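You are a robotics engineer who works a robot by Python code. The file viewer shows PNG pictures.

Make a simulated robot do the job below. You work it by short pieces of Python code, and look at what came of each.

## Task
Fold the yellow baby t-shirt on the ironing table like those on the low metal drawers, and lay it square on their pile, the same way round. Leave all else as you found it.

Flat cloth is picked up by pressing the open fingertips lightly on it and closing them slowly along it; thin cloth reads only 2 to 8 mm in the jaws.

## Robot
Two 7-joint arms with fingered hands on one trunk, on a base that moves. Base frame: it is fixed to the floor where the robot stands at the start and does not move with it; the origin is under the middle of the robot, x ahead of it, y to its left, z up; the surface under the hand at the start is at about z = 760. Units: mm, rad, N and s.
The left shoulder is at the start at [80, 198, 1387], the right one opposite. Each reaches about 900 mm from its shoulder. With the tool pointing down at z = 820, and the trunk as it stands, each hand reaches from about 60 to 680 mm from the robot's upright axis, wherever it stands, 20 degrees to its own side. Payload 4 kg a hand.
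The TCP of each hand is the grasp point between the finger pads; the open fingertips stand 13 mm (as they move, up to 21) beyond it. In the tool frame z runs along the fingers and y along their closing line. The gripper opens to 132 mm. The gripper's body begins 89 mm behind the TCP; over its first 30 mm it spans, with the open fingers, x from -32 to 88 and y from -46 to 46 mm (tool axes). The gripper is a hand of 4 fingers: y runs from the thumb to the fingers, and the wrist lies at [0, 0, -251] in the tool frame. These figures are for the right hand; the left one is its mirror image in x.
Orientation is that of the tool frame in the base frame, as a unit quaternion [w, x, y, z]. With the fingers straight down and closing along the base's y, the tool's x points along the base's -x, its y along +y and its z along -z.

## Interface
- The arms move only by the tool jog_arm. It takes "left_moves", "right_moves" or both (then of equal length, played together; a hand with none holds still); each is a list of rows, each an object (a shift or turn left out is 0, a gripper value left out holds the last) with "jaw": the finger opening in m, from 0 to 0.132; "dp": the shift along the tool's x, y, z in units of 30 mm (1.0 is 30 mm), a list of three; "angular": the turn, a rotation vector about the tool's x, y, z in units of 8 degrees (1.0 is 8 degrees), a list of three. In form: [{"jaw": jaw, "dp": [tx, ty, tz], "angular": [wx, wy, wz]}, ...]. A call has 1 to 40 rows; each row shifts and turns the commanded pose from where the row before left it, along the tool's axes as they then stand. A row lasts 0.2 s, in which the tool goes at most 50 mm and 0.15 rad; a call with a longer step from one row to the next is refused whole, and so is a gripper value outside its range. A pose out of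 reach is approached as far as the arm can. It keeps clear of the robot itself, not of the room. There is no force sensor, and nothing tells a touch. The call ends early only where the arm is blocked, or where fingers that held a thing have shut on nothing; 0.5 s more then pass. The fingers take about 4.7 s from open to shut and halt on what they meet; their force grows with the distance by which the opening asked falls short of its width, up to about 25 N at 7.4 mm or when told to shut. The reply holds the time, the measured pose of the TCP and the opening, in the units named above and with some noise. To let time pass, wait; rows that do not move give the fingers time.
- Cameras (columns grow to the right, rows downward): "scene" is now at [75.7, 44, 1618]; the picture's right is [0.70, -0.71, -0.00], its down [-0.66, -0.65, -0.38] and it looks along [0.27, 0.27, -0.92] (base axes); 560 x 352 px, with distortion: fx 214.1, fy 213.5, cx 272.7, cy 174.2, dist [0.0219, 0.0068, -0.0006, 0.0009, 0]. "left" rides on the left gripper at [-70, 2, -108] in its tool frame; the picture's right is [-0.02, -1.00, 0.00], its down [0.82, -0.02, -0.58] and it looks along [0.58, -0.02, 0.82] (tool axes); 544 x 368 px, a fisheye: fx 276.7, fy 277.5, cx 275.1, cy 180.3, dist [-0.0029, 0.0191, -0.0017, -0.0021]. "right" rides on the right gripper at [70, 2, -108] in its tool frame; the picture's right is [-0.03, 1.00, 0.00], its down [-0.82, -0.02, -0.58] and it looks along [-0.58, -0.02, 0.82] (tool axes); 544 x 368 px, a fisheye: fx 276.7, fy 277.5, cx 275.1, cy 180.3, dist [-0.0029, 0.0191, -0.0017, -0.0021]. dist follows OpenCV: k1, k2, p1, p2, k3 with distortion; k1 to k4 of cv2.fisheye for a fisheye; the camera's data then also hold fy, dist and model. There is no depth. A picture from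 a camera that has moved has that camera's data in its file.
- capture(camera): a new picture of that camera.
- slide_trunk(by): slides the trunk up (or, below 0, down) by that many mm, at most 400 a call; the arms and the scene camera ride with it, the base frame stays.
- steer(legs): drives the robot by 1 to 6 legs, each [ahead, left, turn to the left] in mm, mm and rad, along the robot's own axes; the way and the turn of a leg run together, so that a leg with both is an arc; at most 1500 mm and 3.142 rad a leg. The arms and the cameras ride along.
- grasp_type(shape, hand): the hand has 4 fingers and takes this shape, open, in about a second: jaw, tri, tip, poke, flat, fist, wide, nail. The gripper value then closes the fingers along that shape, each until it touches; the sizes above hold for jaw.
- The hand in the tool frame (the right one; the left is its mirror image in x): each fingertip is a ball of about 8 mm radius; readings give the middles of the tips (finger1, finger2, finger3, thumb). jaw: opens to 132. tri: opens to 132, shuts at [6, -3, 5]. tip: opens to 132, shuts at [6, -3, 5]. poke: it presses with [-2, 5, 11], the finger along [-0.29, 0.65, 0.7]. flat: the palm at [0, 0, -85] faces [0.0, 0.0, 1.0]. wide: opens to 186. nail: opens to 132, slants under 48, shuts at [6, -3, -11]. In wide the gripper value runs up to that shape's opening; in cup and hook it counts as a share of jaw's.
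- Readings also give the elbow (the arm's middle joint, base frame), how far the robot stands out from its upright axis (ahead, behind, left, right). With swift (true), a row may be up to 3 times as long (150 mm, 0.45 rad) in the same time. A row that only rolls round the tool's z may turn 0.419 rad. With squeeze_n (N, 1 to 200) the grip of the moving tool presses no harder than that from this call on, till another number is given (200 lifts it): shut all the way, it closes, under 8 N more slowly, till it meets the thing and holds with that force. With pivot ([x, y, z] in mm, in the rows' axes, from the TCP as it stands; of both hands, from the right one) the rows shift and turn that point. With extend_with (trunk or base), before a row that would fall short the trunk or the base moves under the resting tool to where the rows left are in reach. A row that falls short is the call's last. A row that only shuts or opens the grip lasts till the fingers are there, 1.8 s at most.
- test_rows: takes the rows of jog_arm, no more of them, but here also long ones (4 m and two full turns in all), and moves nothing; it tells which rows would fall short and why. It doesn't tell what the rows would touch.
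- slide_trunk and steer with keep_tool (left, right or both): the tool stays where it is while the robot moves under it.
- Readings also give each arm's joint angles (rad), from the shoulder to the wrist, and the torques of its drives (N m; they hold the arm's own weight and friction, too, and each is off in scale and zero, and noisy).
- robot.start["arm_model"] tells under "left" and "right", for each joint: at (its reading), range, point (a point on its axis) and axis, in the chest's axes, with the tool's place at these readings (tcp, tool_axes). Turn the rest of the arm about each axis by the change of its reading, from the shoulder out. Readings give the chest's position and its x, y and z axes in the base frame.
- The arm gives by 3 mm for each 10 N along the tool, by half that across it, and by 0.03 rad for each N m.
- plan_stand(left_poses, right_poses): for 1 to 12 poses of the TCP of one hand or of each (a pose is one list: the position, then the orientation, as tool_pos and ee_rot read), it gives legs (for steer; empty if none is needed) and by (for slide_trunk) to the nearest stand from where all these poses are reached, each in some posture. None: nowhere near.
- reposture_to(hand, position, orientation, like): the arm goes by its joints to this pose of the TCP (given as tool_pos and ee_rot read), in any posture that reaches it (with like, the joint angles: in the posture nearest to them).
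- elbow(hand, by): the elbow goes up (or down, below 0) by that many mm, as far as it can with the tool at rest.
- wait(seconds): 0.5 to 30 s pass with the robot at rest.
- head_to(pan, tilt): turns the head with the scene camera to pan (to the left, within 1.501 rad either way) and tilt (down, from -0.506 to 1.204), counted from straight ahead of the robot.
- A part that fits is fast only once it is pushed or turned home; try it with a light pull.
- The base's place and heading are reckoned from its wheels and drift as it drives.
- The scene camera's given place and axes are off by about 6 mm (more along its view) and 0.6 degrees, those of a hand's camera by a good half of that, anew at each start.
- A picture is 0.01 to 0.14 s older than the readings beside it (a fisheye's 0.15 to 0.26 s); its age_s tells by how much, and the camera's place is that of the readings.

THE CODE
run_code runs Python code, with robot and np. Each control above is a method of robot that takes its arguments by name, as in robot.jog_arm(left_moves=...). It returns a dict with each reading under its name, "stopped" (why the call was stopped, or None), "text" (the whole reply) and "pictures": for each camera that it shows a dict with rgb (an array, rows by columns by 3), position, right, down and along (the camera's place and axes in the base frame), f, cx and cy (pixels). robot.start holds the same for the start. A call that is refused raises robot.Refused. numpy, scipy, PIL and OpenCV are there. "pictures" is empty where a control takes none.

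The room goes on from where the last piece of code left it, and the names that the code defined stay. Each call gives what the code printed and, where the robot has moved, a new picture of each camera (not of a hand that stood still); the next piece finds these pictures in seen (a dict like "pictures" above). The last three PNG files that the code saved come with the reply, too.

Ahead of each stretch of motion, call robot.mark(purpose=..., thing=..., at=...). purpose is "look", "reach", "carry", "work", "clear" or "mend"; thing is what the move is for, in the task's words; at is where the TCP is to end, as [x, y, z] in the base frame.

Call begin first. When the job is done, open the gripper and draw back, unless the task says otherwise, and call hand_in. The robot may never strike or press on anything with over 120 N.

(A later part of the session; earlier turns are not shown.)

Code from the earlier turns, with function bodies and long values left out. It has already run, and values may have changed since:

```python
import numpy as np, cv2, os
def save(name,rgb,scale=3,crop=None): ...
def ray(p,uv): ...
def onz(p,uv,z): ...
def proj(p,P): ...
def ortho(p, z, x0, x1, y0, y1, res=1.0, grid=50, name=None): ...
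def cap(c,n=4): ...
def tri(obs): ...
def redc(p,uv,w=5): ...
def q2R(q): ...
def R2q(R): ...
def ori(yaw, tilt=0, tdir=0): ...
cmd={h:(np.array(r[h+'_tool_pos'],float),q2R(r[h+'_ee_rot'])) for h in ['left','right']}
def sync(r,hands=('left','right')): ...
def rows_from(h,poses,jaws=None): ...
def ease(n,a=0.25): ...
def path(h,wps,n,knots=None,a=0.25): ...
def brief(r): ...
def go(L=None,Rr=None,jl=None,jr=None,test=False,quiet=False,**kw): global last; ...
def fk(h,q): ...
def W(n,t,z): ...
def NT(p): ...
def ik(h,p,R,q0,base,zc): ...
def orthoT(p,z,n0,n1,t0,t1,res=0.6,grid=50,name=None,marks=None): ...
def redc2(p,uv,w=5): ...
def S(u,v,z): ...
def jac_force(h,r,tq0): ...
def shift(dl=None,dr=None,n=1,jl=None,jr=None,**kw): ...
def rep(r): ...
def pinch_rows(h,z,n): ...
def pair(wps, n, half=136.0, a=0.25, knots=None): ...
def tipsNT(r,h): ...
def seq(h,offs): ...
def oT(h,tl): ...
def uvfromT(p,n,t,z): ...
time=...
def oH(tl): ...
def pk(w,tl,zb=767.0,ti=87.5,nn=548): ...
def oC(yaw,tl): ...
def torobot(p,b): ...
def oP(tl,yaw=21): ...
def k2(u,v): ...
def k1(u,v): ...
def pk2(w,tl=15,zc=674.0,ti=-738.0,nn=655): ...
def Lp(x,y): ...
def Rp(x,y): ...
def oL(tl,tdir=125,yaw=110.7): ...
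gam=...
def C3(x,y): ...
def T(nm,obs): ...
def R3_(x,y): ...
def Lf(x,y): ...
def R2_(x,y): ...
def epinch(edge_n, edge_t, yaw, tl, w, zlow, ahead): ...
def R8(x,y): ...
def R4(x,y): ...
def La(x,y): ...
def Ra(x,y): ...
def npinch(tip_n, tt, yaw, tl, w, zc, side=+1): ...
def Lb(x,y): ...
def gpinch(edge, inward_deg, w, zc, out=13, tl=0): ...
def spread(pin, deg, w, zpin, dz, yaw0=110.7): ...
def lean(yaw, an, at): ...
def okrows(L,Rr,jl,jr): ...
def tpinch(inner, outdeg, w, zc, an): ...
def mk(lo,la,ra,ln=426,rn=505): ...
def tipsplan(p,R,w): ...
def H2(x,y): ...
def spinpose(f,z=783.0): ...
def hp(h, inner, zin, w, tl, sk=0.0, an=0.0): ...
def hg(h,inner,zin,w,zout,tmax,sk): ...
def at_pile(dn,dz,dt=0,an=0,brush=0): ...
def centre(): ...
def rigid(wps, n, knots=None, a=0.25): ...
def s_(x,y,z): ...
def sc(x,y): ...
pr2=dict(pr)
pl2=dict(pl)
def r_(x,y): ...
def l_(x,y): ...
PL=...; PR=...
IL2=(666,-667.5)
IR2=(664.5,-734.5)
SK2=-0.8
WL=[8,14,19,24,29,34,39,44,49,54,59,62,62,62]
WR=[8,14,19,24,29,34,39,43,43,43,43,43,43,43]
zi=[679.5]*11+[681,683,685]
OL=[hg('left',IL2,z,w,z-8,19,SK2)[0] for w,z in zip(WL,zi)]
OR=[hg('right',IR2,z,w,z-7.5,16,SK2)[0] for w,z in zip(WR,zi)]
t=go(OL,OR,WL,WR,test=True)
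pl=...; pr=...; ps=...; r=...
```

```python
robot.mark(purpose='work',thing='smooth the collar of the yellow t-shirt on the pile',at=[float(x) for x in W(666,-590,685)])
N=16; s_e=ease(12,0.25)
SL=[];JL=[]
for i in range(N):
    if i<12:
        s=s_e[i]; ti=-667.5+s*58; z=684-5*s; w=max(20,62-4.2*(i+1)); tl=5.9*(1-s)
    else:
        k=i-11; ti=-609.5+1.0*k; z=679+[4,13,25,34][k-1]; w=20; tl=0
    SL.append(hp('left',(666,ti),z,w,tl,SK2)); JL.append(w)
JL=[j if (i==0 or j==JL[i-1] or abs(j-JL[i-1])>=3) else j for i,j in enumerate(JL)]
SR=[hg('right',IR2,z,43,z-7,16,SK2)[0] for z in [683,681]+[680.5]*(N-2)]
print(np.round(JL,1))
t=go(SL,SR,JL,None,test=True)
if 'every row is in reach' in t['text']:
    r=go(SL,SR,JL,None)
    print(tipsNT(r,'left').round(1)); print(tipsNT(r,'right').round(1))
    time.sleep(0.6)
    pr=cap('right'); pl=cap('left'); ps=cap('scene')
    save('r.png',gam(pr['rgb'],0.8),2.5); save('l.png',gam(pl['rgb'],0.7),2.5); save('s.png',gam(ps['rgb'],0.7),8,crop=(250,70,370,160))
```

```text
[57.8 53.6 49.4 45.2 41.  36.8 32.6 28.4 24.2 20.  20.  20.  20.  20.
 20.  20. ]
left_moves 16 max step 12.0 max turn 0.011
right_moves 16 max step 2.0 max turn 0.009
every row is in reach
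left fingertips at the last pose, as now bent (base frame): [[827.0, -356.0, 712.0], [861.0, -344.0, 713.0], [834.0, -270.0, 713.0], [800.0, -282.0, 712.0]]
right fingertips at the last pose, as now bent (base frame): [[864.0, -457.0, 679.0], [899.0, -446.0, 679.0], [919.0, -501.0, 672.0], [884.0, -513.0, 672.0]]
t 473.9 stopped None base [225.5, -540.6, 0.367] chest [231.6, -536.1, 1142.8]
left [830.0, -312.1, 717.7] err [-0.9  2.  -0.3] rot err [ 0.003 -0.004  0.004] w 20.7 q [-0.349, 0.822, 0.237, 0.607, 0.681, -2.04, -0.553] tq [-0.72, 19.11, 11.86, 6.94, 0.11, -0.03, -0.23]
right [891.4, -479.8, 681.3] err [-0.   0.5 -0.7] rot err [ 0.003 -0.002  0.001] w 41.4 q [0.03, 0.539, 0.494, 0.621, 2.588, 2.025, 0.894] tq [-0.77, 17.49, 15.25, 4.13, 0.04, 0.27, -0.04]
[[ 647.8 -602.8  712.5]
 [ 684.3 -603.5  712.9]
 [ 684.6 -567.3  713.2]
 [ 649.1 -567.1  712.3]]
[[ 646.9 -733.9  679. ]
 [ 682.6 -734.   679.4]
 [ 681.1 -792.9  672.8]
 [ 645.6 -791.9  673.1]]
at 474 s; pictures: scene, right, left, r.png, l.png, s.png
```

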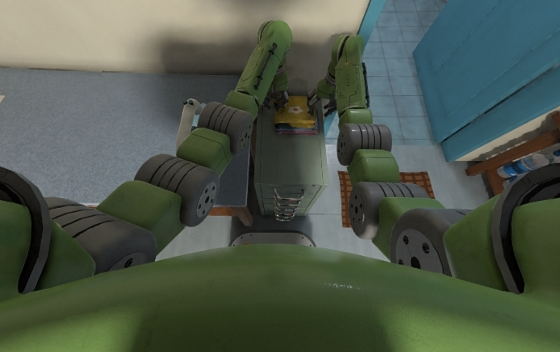

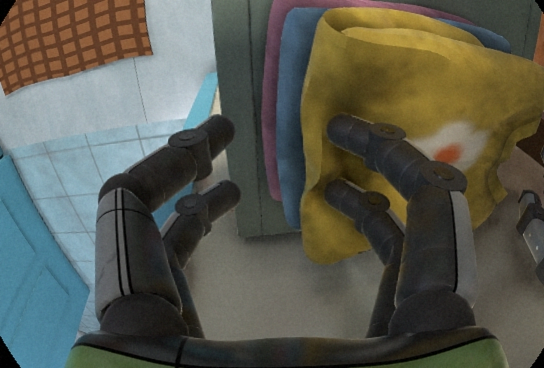

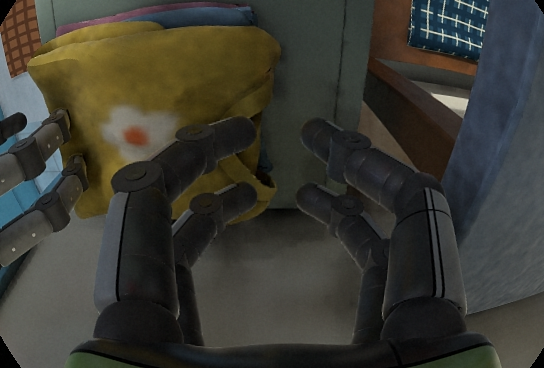

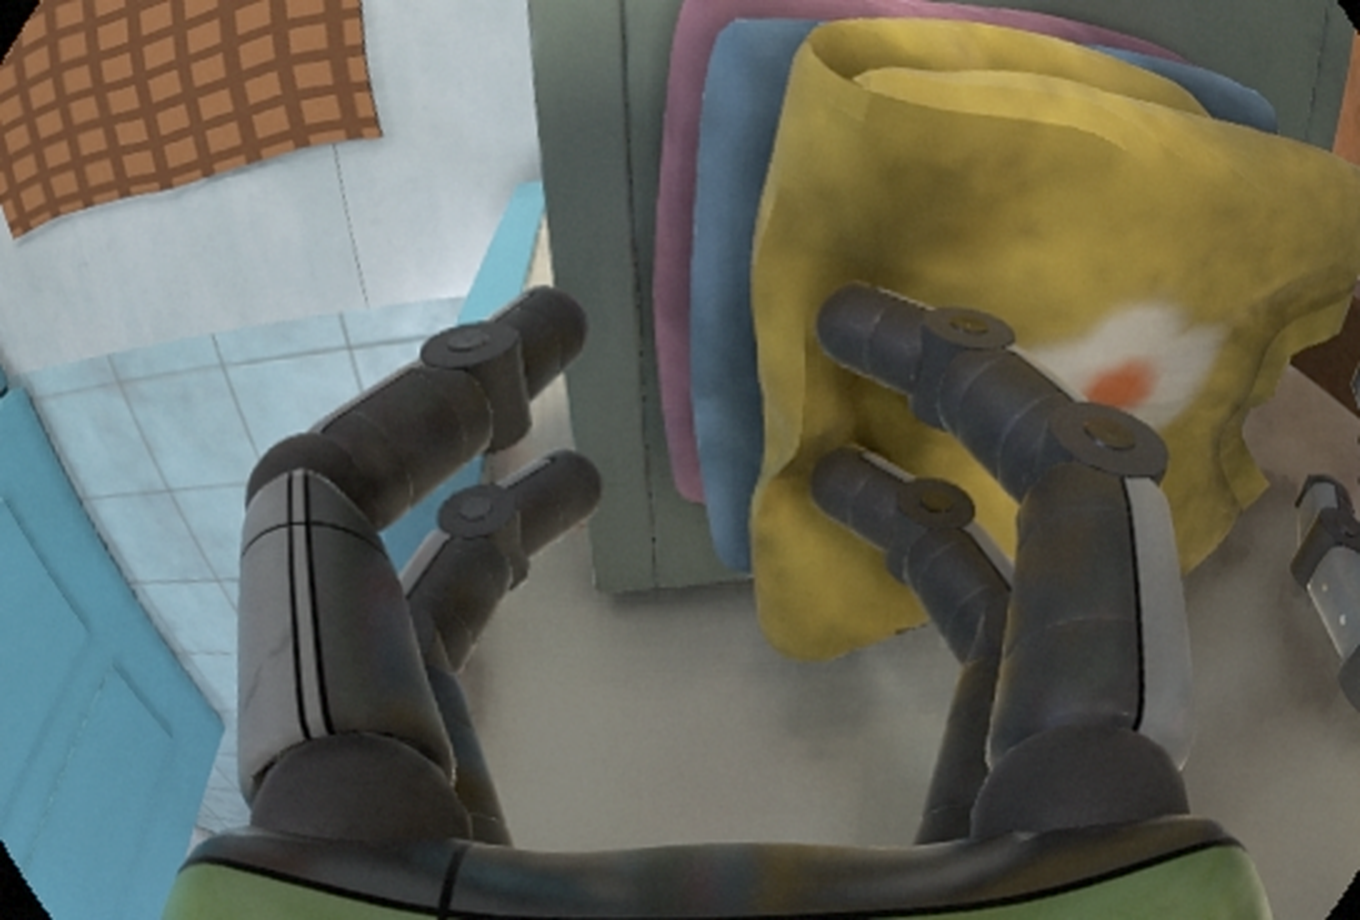

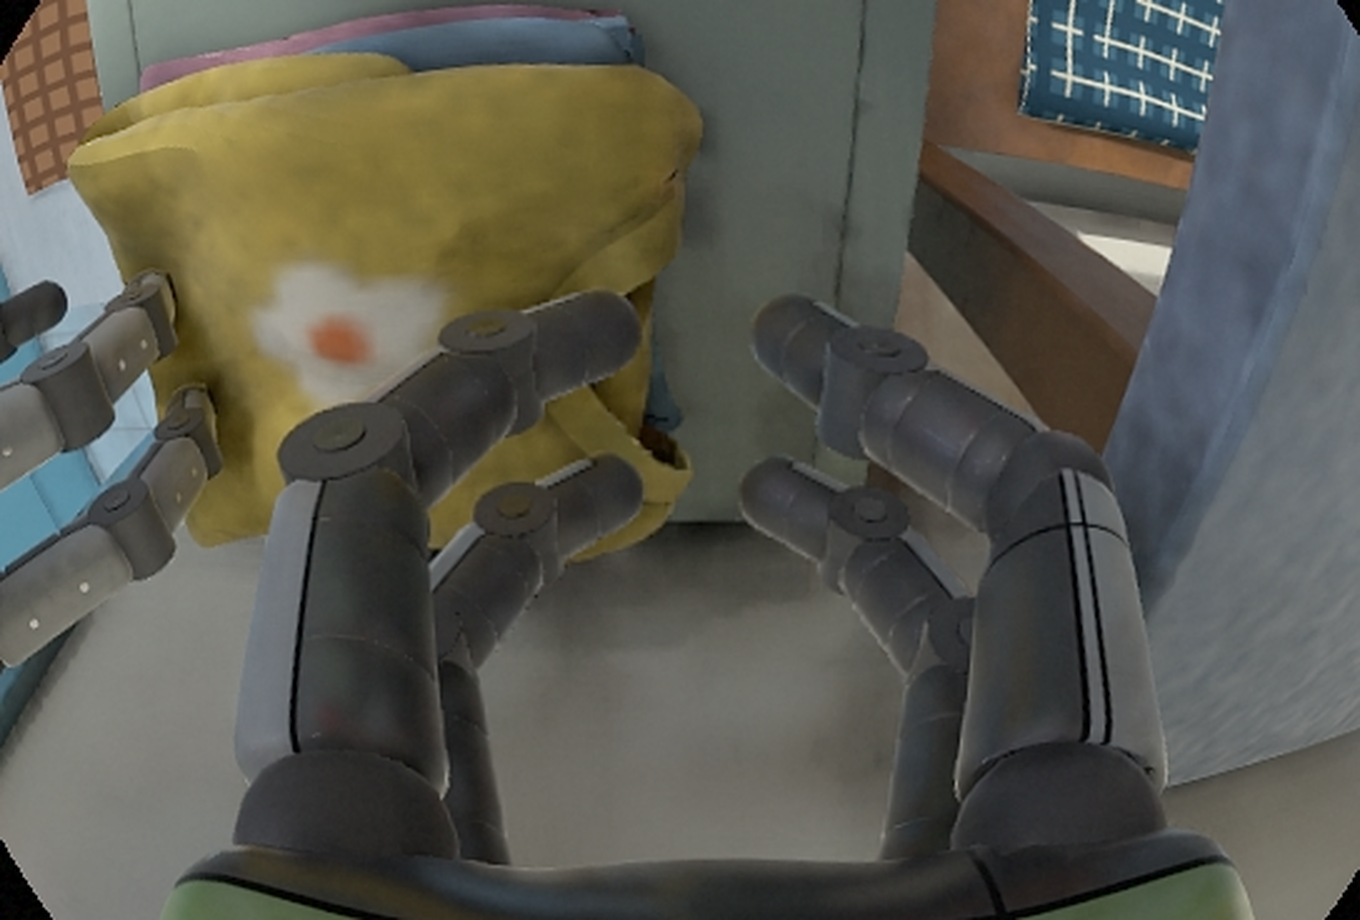

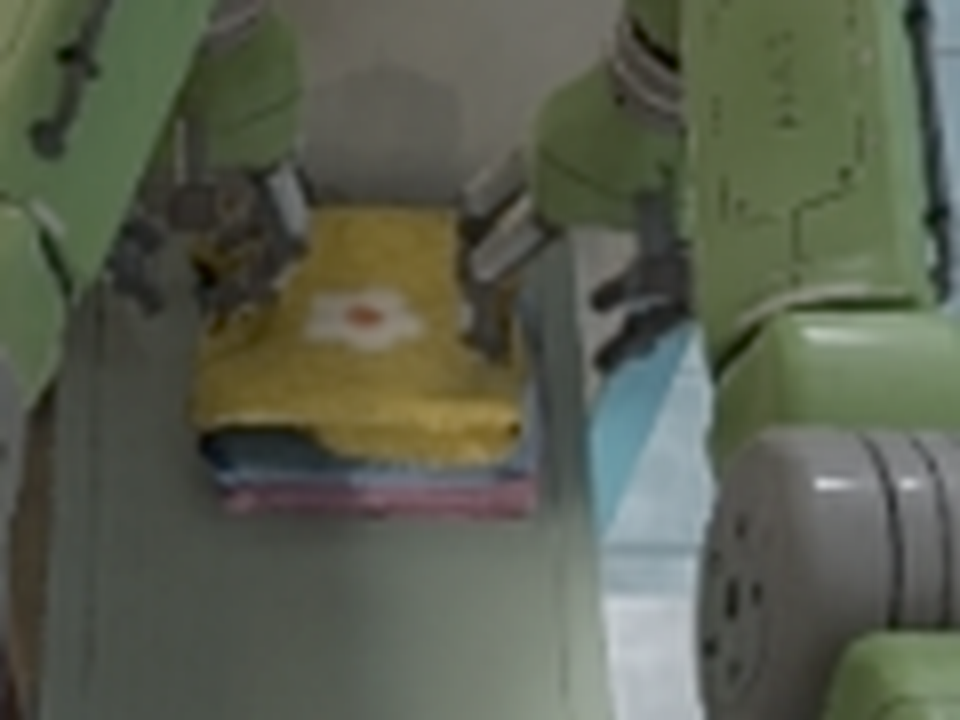

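```python
def r_(x,y): return (pr,(x/2.5-0.3,y/2.5-0.3))
def l_(x,y): return (pl,(x/2.5-0.3,y/2.5-0.3))
T('flower',[r_(1120,384),l_(340,343)])
T('near fold corner top',[r_(857,78),l_(72,163)])
T('bottom edge vanish',[r_(1208,115),l_(413,70)])
T('far collar tip',[r_(1268,485),l_(690,468)])
T('near collar tip',[r_(1340,330),l_(678,255)])
T('blue near shoulder',[r_(1272,105),l_(626,17)])
T('pink near fold corner',[r_(690,0),l_(142,72)])
pr2=dict(pr); pr2['rgb']=gam(pr['rgb'],0.7); pl2=dict(pl); pl2['rgb']=gam(pl['rgb'],0.6); ps2=dict(ps); ps2['rgb']=gam(ps['rgb'],0.6)
orthoT(pr2,652,560,780,-820,-540,0.35,25,name='o.png')
orthoT(pl2,680,560,780,-820,-540,0.35,25,name='o2.png')
orthoT(ps2,680,560,780,-820,-540,0.35,25,name='o3.png')
```

```text
flower [ 663. -671.] 684 [1.0, 1.0]
near fold corner top [ 605. -741.] 689 [1.8, 1.8]
bottom edge vanish [ 603. -649.] 670 [0.2, 0.2]
far collar tip [ 704. -585.] 681 [1.0, 1.0]
near collar tip [ 647. -589.] 685 [2.4, 2.4]
blue near shoulder [ 596. -602.] 652 [1.6, 1.6]
pink near fold corner [ 589. -758.] 636 [1.2, 1.2]
at 474 s; pictures: o.png, o2.png, o3.png
```

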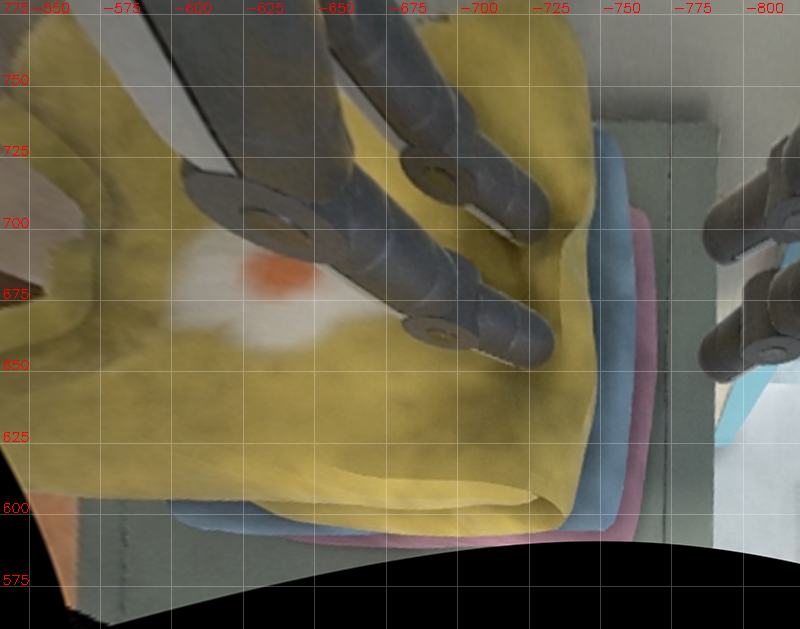

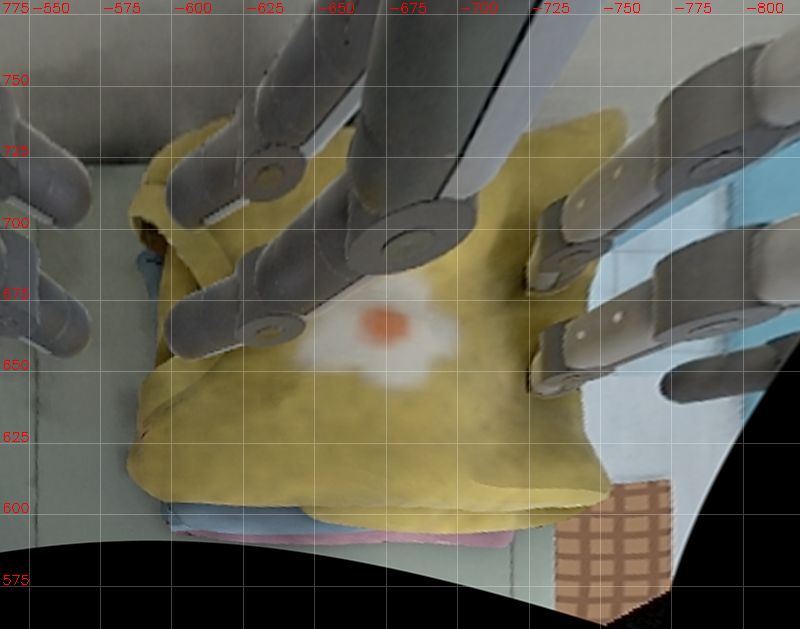

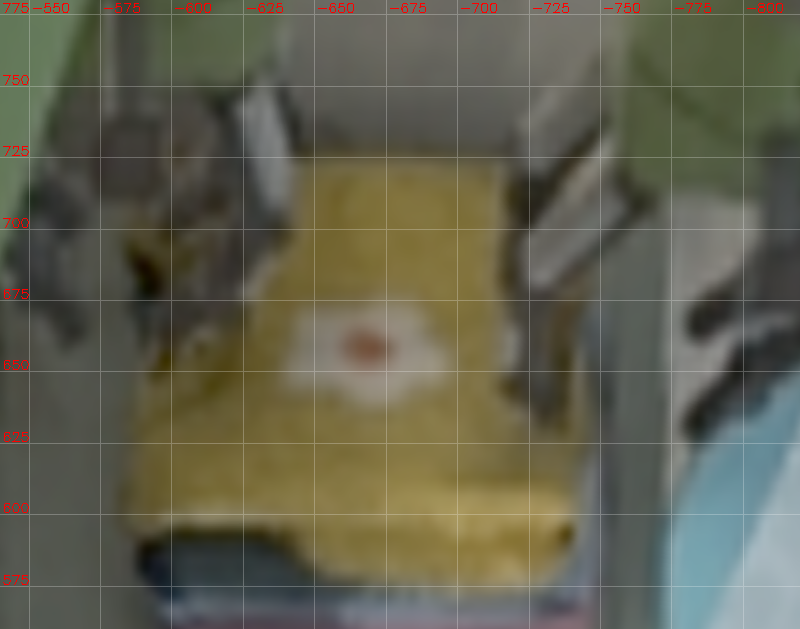

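```python
Rv=lean(20.0,0,0)
tg=W(665,-684,722)
robot.mark(purpose='mend',thing='yellow t-shirt, drawn about 17 mm off the pile\'s fold end',at=[float(x) for x in W(665,-700,688)])
PL=path('left',[(W(652,-584,785),None),(W(610,-535,820),lean(200,0,8))],11,knots=[0,1,2])
PR=path('right',[(W(665,-760,712),None),(W(665,-730,724),None),(tg,Rv)],11,knots=[0,1,1.6,2.6])
t=go(PL,PR,None,None,test=True)
if 'every row is in reach' in t['text']:
    r=go(PL,PR,None,None)
    time.sleep(0.6)
    pr=cap('right'); pl=cap('left'); ps=cap('scene')
    save('r.png',gam(pr['rgb'],0.8),2.5); save('l.png',gam(pl['rgb'],0.7),2.5); save('s.png',gam(ps['rgb'],0.7),8,crop=(250,70,370,160))
```

```text
left_moves 11 max step 18.5 max turn 0.032
right_moves 11 max step 18.9 max turn 0.036
every row is in reach
left fingertips at the last pose, as now bent (base frame): [[748.0, -307.0, 817.0], [782.0, -295.0, 817.0], [770.0, -261.0, 812.0], [736.0, -274.0, 812.0]]
right fingertips at the last pose, as now bent (base frame): [[837.0, -383.0, 715.0], [871.0, -370.0, 715.0], [891.0, -426.0, 716.0], [857.0, -438.0, 716.0]]
t 477.3 stopped None base [225.5, -540.6, 0.367] chest [231.2, -535.6, 1142.8]
left [759.2, -283.4, 819.7] err [-0.5  1.4 -0.3] rot err [-0.001 -0.     0.004] w 20.7 q [-0.227, 0.342, 0.922, 0.766, 1.244, -2.639, -0.199] tq [-0.7, 14.4, 12.3, 6.92, 0.25, 0.08, -0.23]
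right [864.2, -404.7, 720.9] err [ 0.4  0.1 -1.1] rot err [-0.     0.     0.001] w 41.8 q [-0.166, 0.583, 0.539, 0.606, 2.402, 2.14, 1.012] tq [-0.26, 18.73, 15.42, 3.6, 0.1, 0.23, 0.01]
at 477 s; pictures: scene, right, left, r.png, l.png, s.png
```

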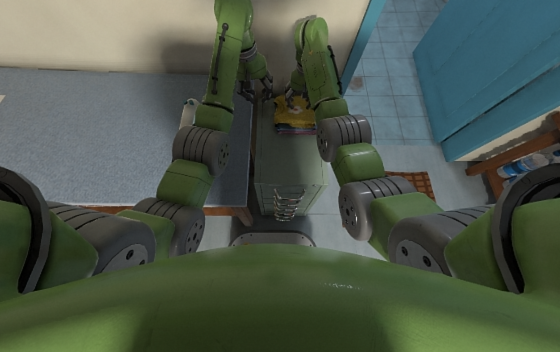

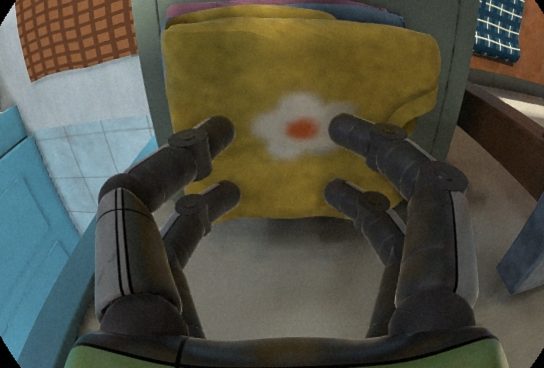

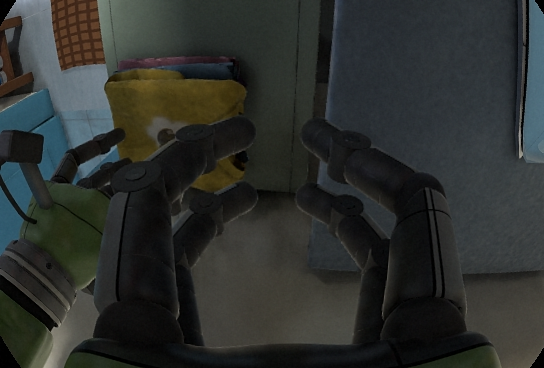

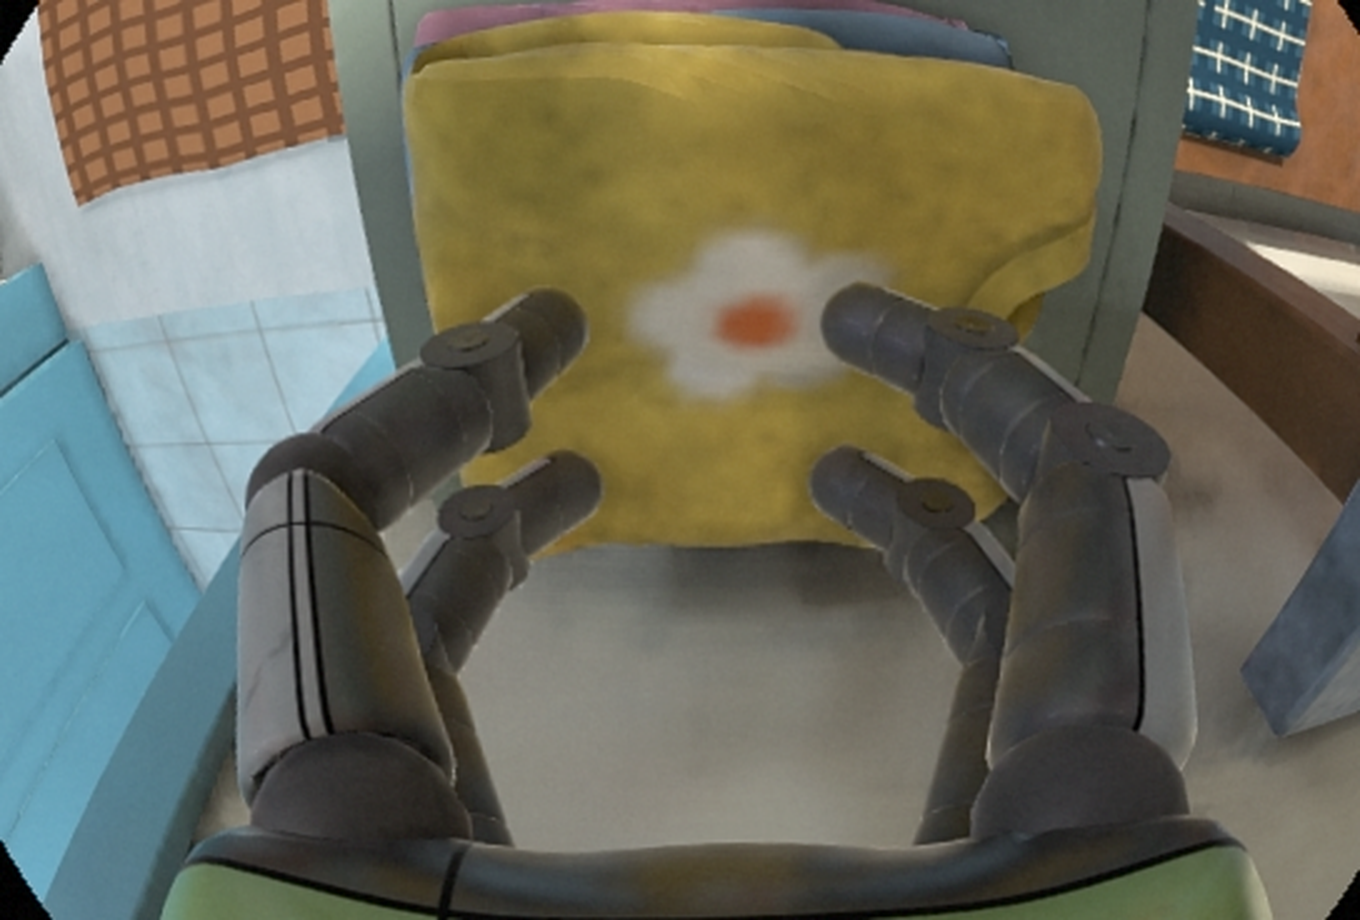

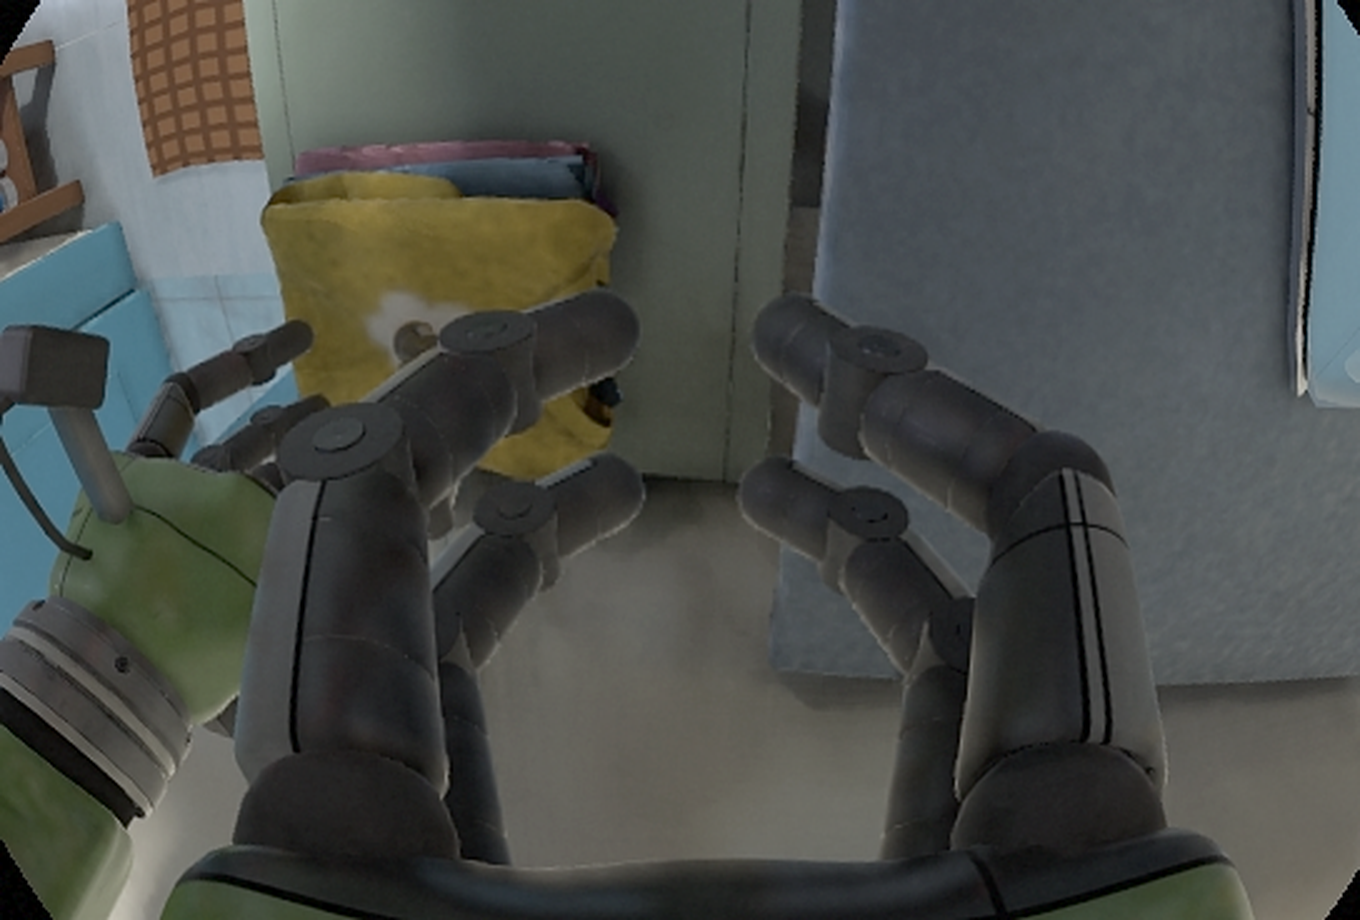

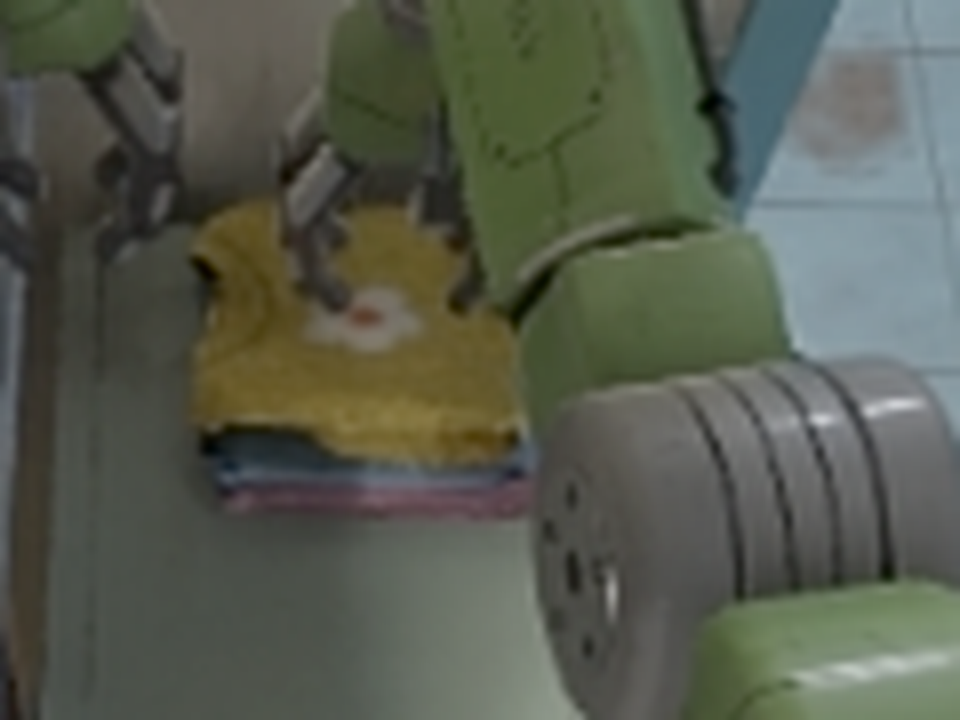

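```python
def r_(x,y): return (pr,(x/2.5-0.3,y/2.5-0.3))
def l_(x,y): return (pl,(x/2.5-0.3,y/2.5-0.3))
T('near fold corner top',[r_(413,75),l_(266,207)])
T('bottom edge vanish',[r_(840,46),l_(462,195)])
T('near shoulder',[r_(1082,92),l_(600,208)])
T('near collar',[r_(1088,262),l_(610,280)])
T('flower near petal',[r_(762,230),l_(398,292)])
T('blue near shoulder',[r_(1003,38),l_(582,157)])
T('pink near fold corner',[r_(425,14),l_(299,153)])
T('pink near shoulder',[r_(965,18),l_(592,145)])
pr2=dict(pr); pr2['rgb']=gam(pr['rgb'],0.7); pl2=dict(pl); pl2['rgb']=gam(pl['rgb'],0.6); ps2=dict(ps); ps2['rgb']=gam(ps['rgb'],0.6)
orthoT(pr2,683,560,780,-820,-540,0.35,25,name='o.png')
orthoT(ps2,683,560,780,-820,-540,0.35,25,name='o3.png')
save('l.png',gam(pl['rgb'],0.55),7,crop=(90,40,270,200))
```

```text
near fold corner top [ 601. -739.] 688 [0.2, 0.2]
bottom edge vanish [ 603. -650.] 669 [2.5, 2.5]
near shoulder [ 608. -590.] 672 [2.4, 2.4]
near collar [ 644. -585.] 676 [4.3, 4.3]
flower near petal [ 638. -671.] 696 [0.9, 0.9]
blue near shoulder [ 595. -603.] 649 [0.5, 0.5]
pink near fold corner [ 586. -751.] 643 [0.2, 0.2]
pink near shoulder [ 592. -605.] 627 [1.3, 1.3]
at 477 s; pictures: o.png, o3.png, l.png
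```

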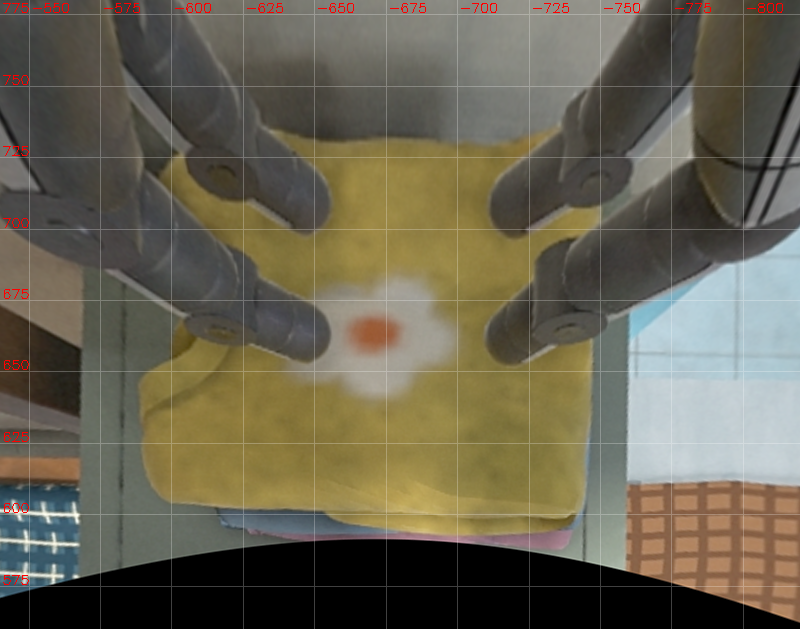

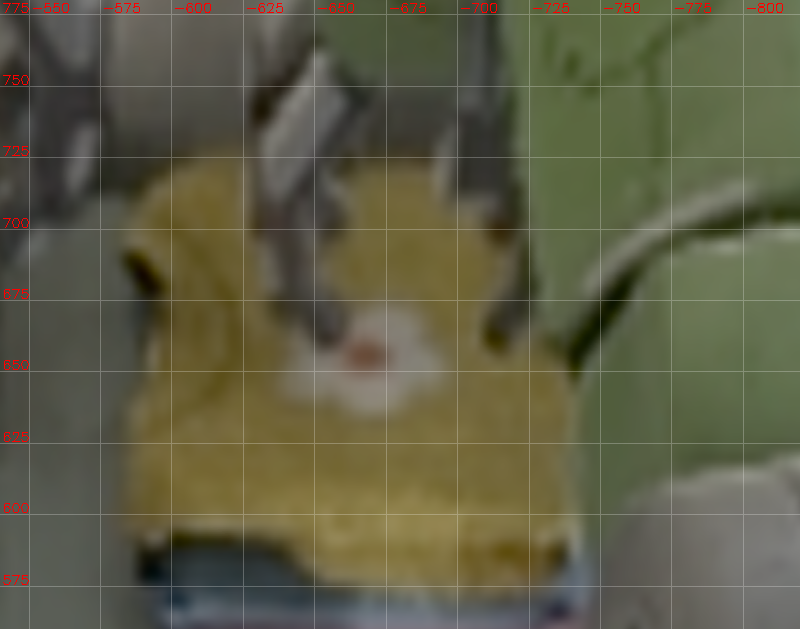

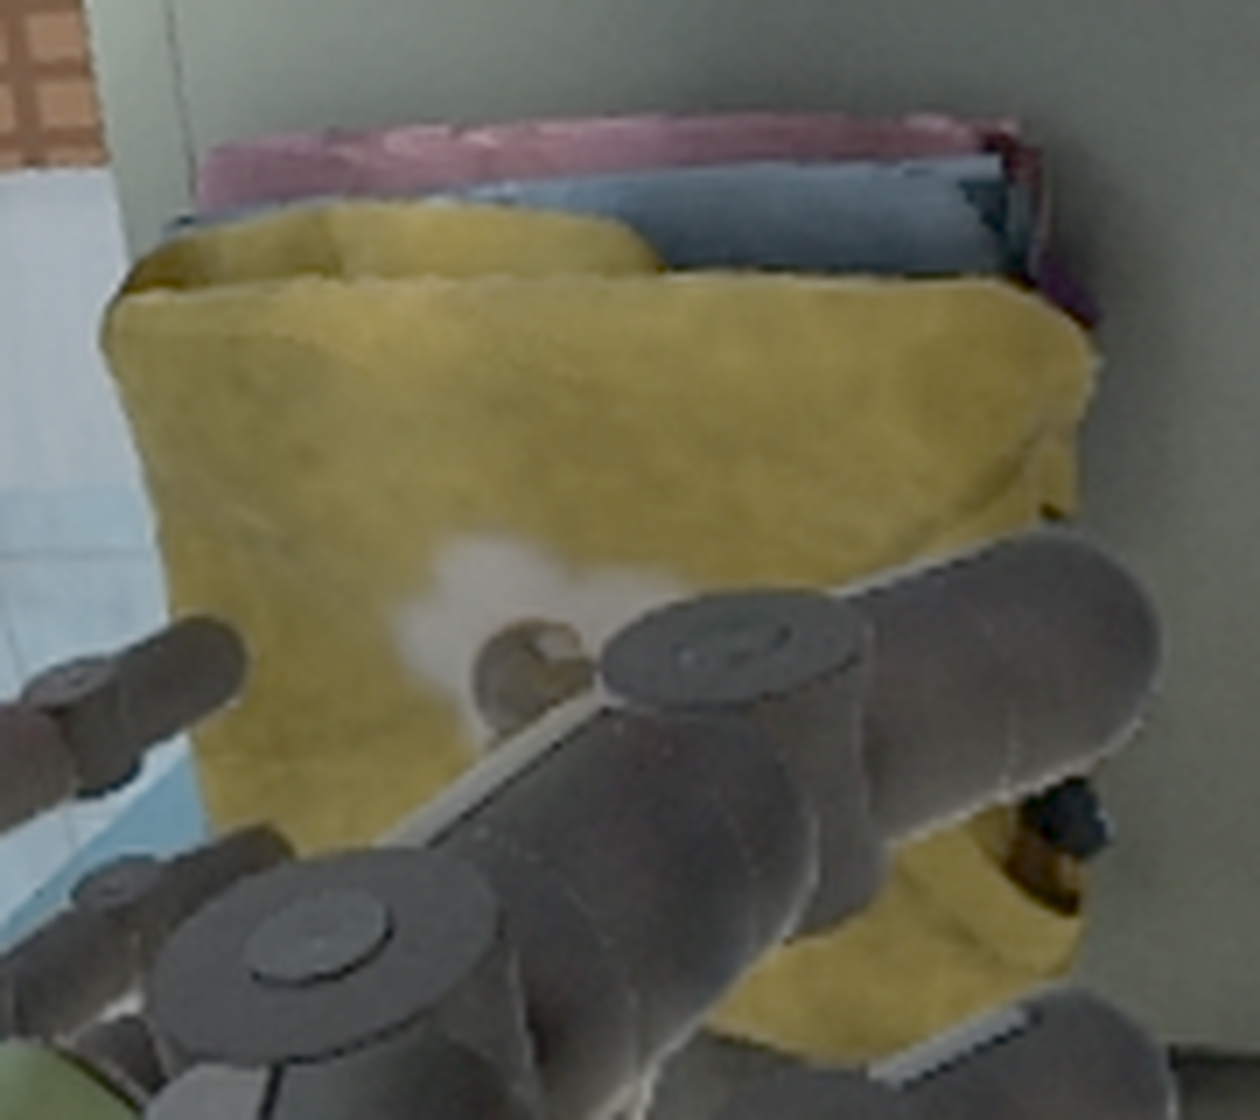

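```python
PR=path('right',[(W(665,-682,684.5),Rv)],6,a=0.4)
cmd_s=cmd['right']; cmd['right']=PR[-1]
P2=path('right',[(W(664.5,-701,684),Rv)],8,a=0.3); cmd['right']=cmd_s
print(okrows(None,PR+P2,None,None))
r=go(None,PR+P2,None,None)
print(tipsNT(r,'right').round(1))
time.sleep(0.6)
pr=cap('right'); pl=cap('left'); ps=cap('scene')
save('r.png',gam(pr['rgb'],0.8),2.5); save('l.png',gam(pl['rgb'],0.55),7,crop=(90,40,270,200)); save('s.png',gam(ps['rgb'],0.7),8,crop=(250,70,370,160))
```

```text
OK
t 480.6 stopped None base [225.5, -540.6, 0.367] chest [230.7, -535.5, 1142.8]
left [758.9, -283.3, 819.7] err [-0.8  1.5 -0.3] rot err [-0.001 -0.     0.004] w 20.7 q [-0.227, 0.342, 0.92, 0.766, 1.244, -2.639, -0.199] tq [-0.65, 14.77, 12.35, 6.81, 0.29, 0.04, -0.21]
right [870.2, -419.5, 684.8] err [0.8 1.4 0.8] rot err [0.004 0.001 0.001] w 43.7 q [-0.134, 0.595, 0.442, 0.613, 2.473, 2.021, 1.051] tq [-0.3, 15.9, 14.08, 2.99, -0.41, 0.03, 0.05]
[[ 648.1 -669.7  680. ]
 [ 683.3 -671.4  680.2]
 [ 683.5 -729.8  679.8]
 [ 647.5 -730.4  679.7]]
at 481 s; pictures: scene, right, r.png, l.png, s.png
```

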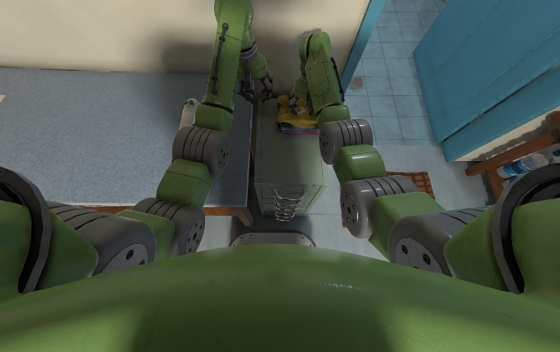

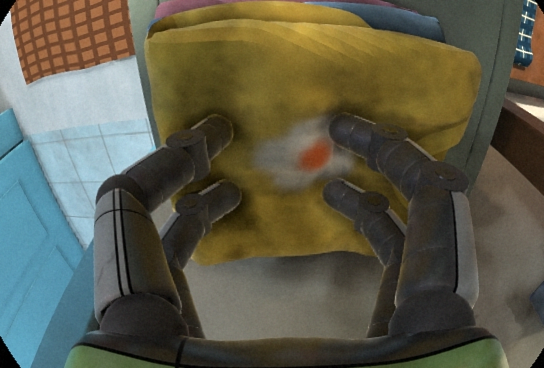

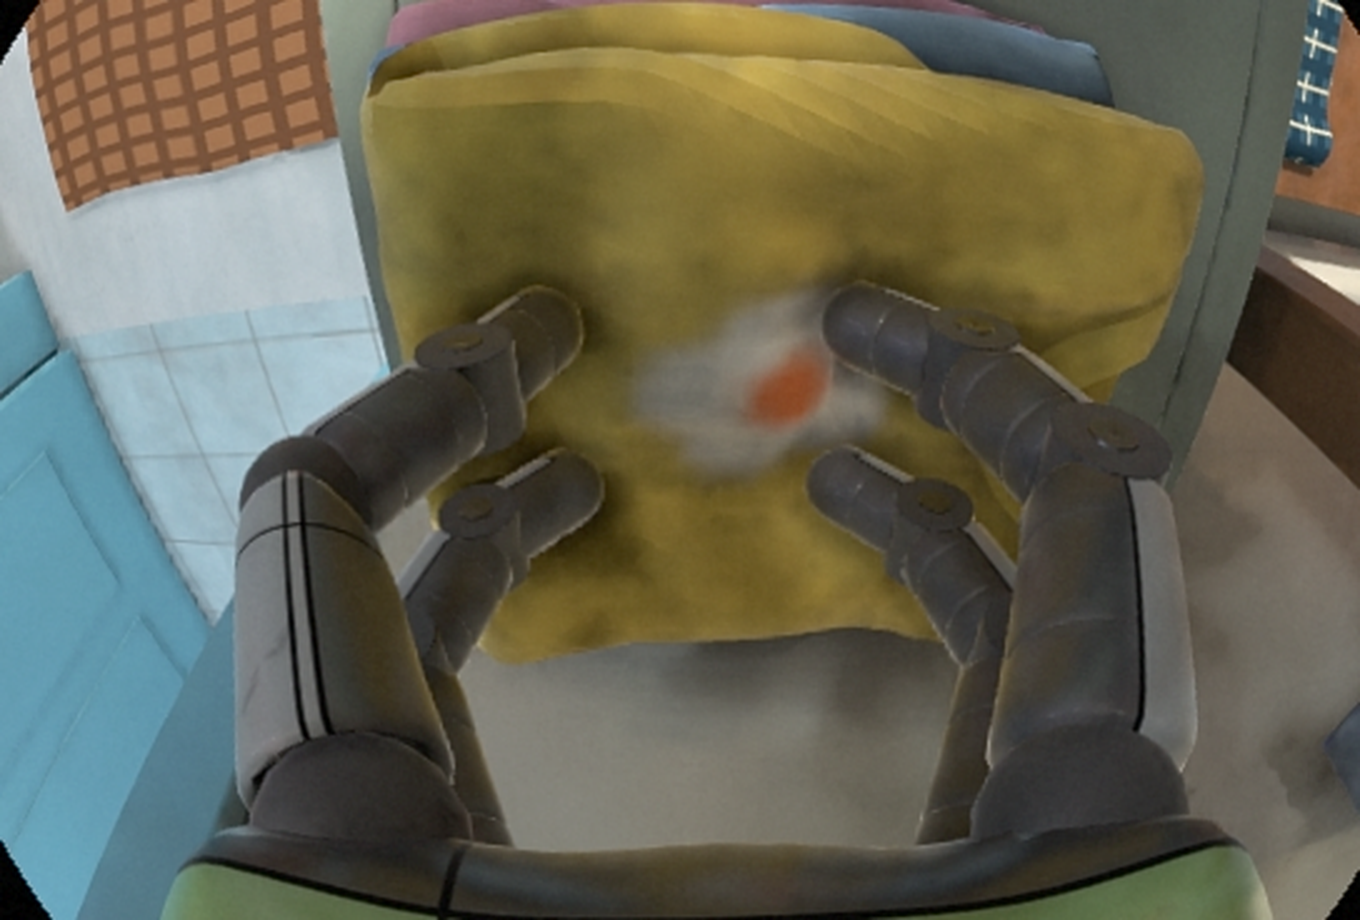

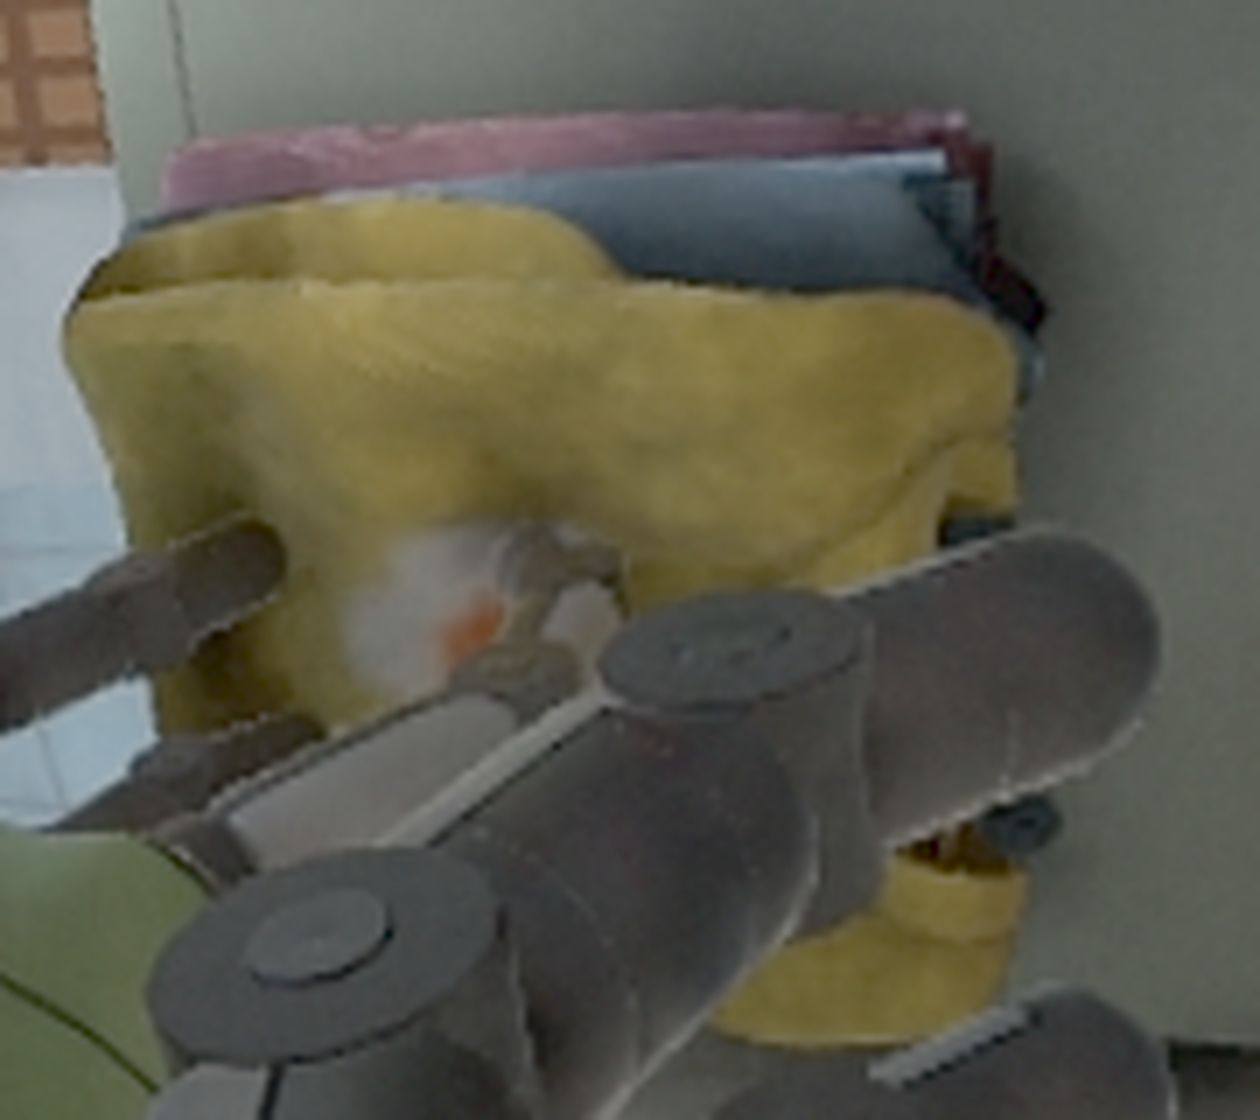

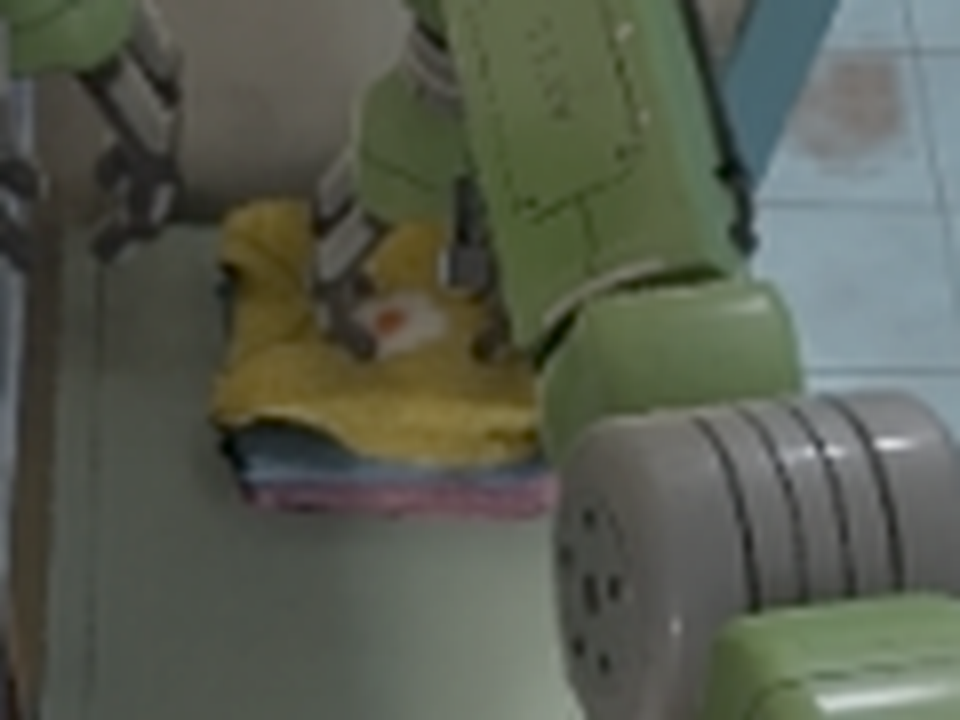

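```python
tg=W(655,-715,800)
robot.mark(purpose='clear',thing='yellow t-shirt on the pile',at=[float(x) for x in tg])
PR=path('right',[(W(664.5,-701,720),Rv),(tg,lean(20,0,-3))],9,knots=[0,1,2.2])
JR=[42,42,42,47,52,57,62,67,72]
print(okrows(None,PR,None,JR))
r=go(None,PR,None,JR)
time.sleep(0.8)
pr=cap('right',6); pl=cap('left',6); ps=cap('scene',6)
save('r.png',gam(pr['rgb'],0.8),2.5); save('l.png',gam(pl['rgb'],0.55),7,crop=(90,40,270,200)); save('s.png',gam(ps['rgb'],0.7),8,crop=(250,70,370,160))
```

```text
OK
t 483.2 stopped None base [225.5, -540.6, 0.367] chest [231.1, -535.9, 1146.0]
left [759.2, -283.6, 819.7] err [-0.5  1.2 -0.3] rot err [-0.001 -0.     0.004] w 20.7 q [-0.227, 0.347, 0.888, 0.798, 1.253, -2.648, -0.19] tq [-0.76, 14.45, 12.32, 6.62, 0.31, 0.02, -0.2]
right [866.7, -436.9, 799.0] err [ 1.2  0.4 -1. ] rot err [-0.001 -0.004  0.001] w 70.7 q [-0.091, 0.487, 0.815, 0.599, 2.272, 2.417, 0.773] tq [-0.92, 18.07, 15.28, 3.36, 0.01, 0.31, 0.04]
at 483 s; pictures: scene, right, r.png, l.png, s.png
```

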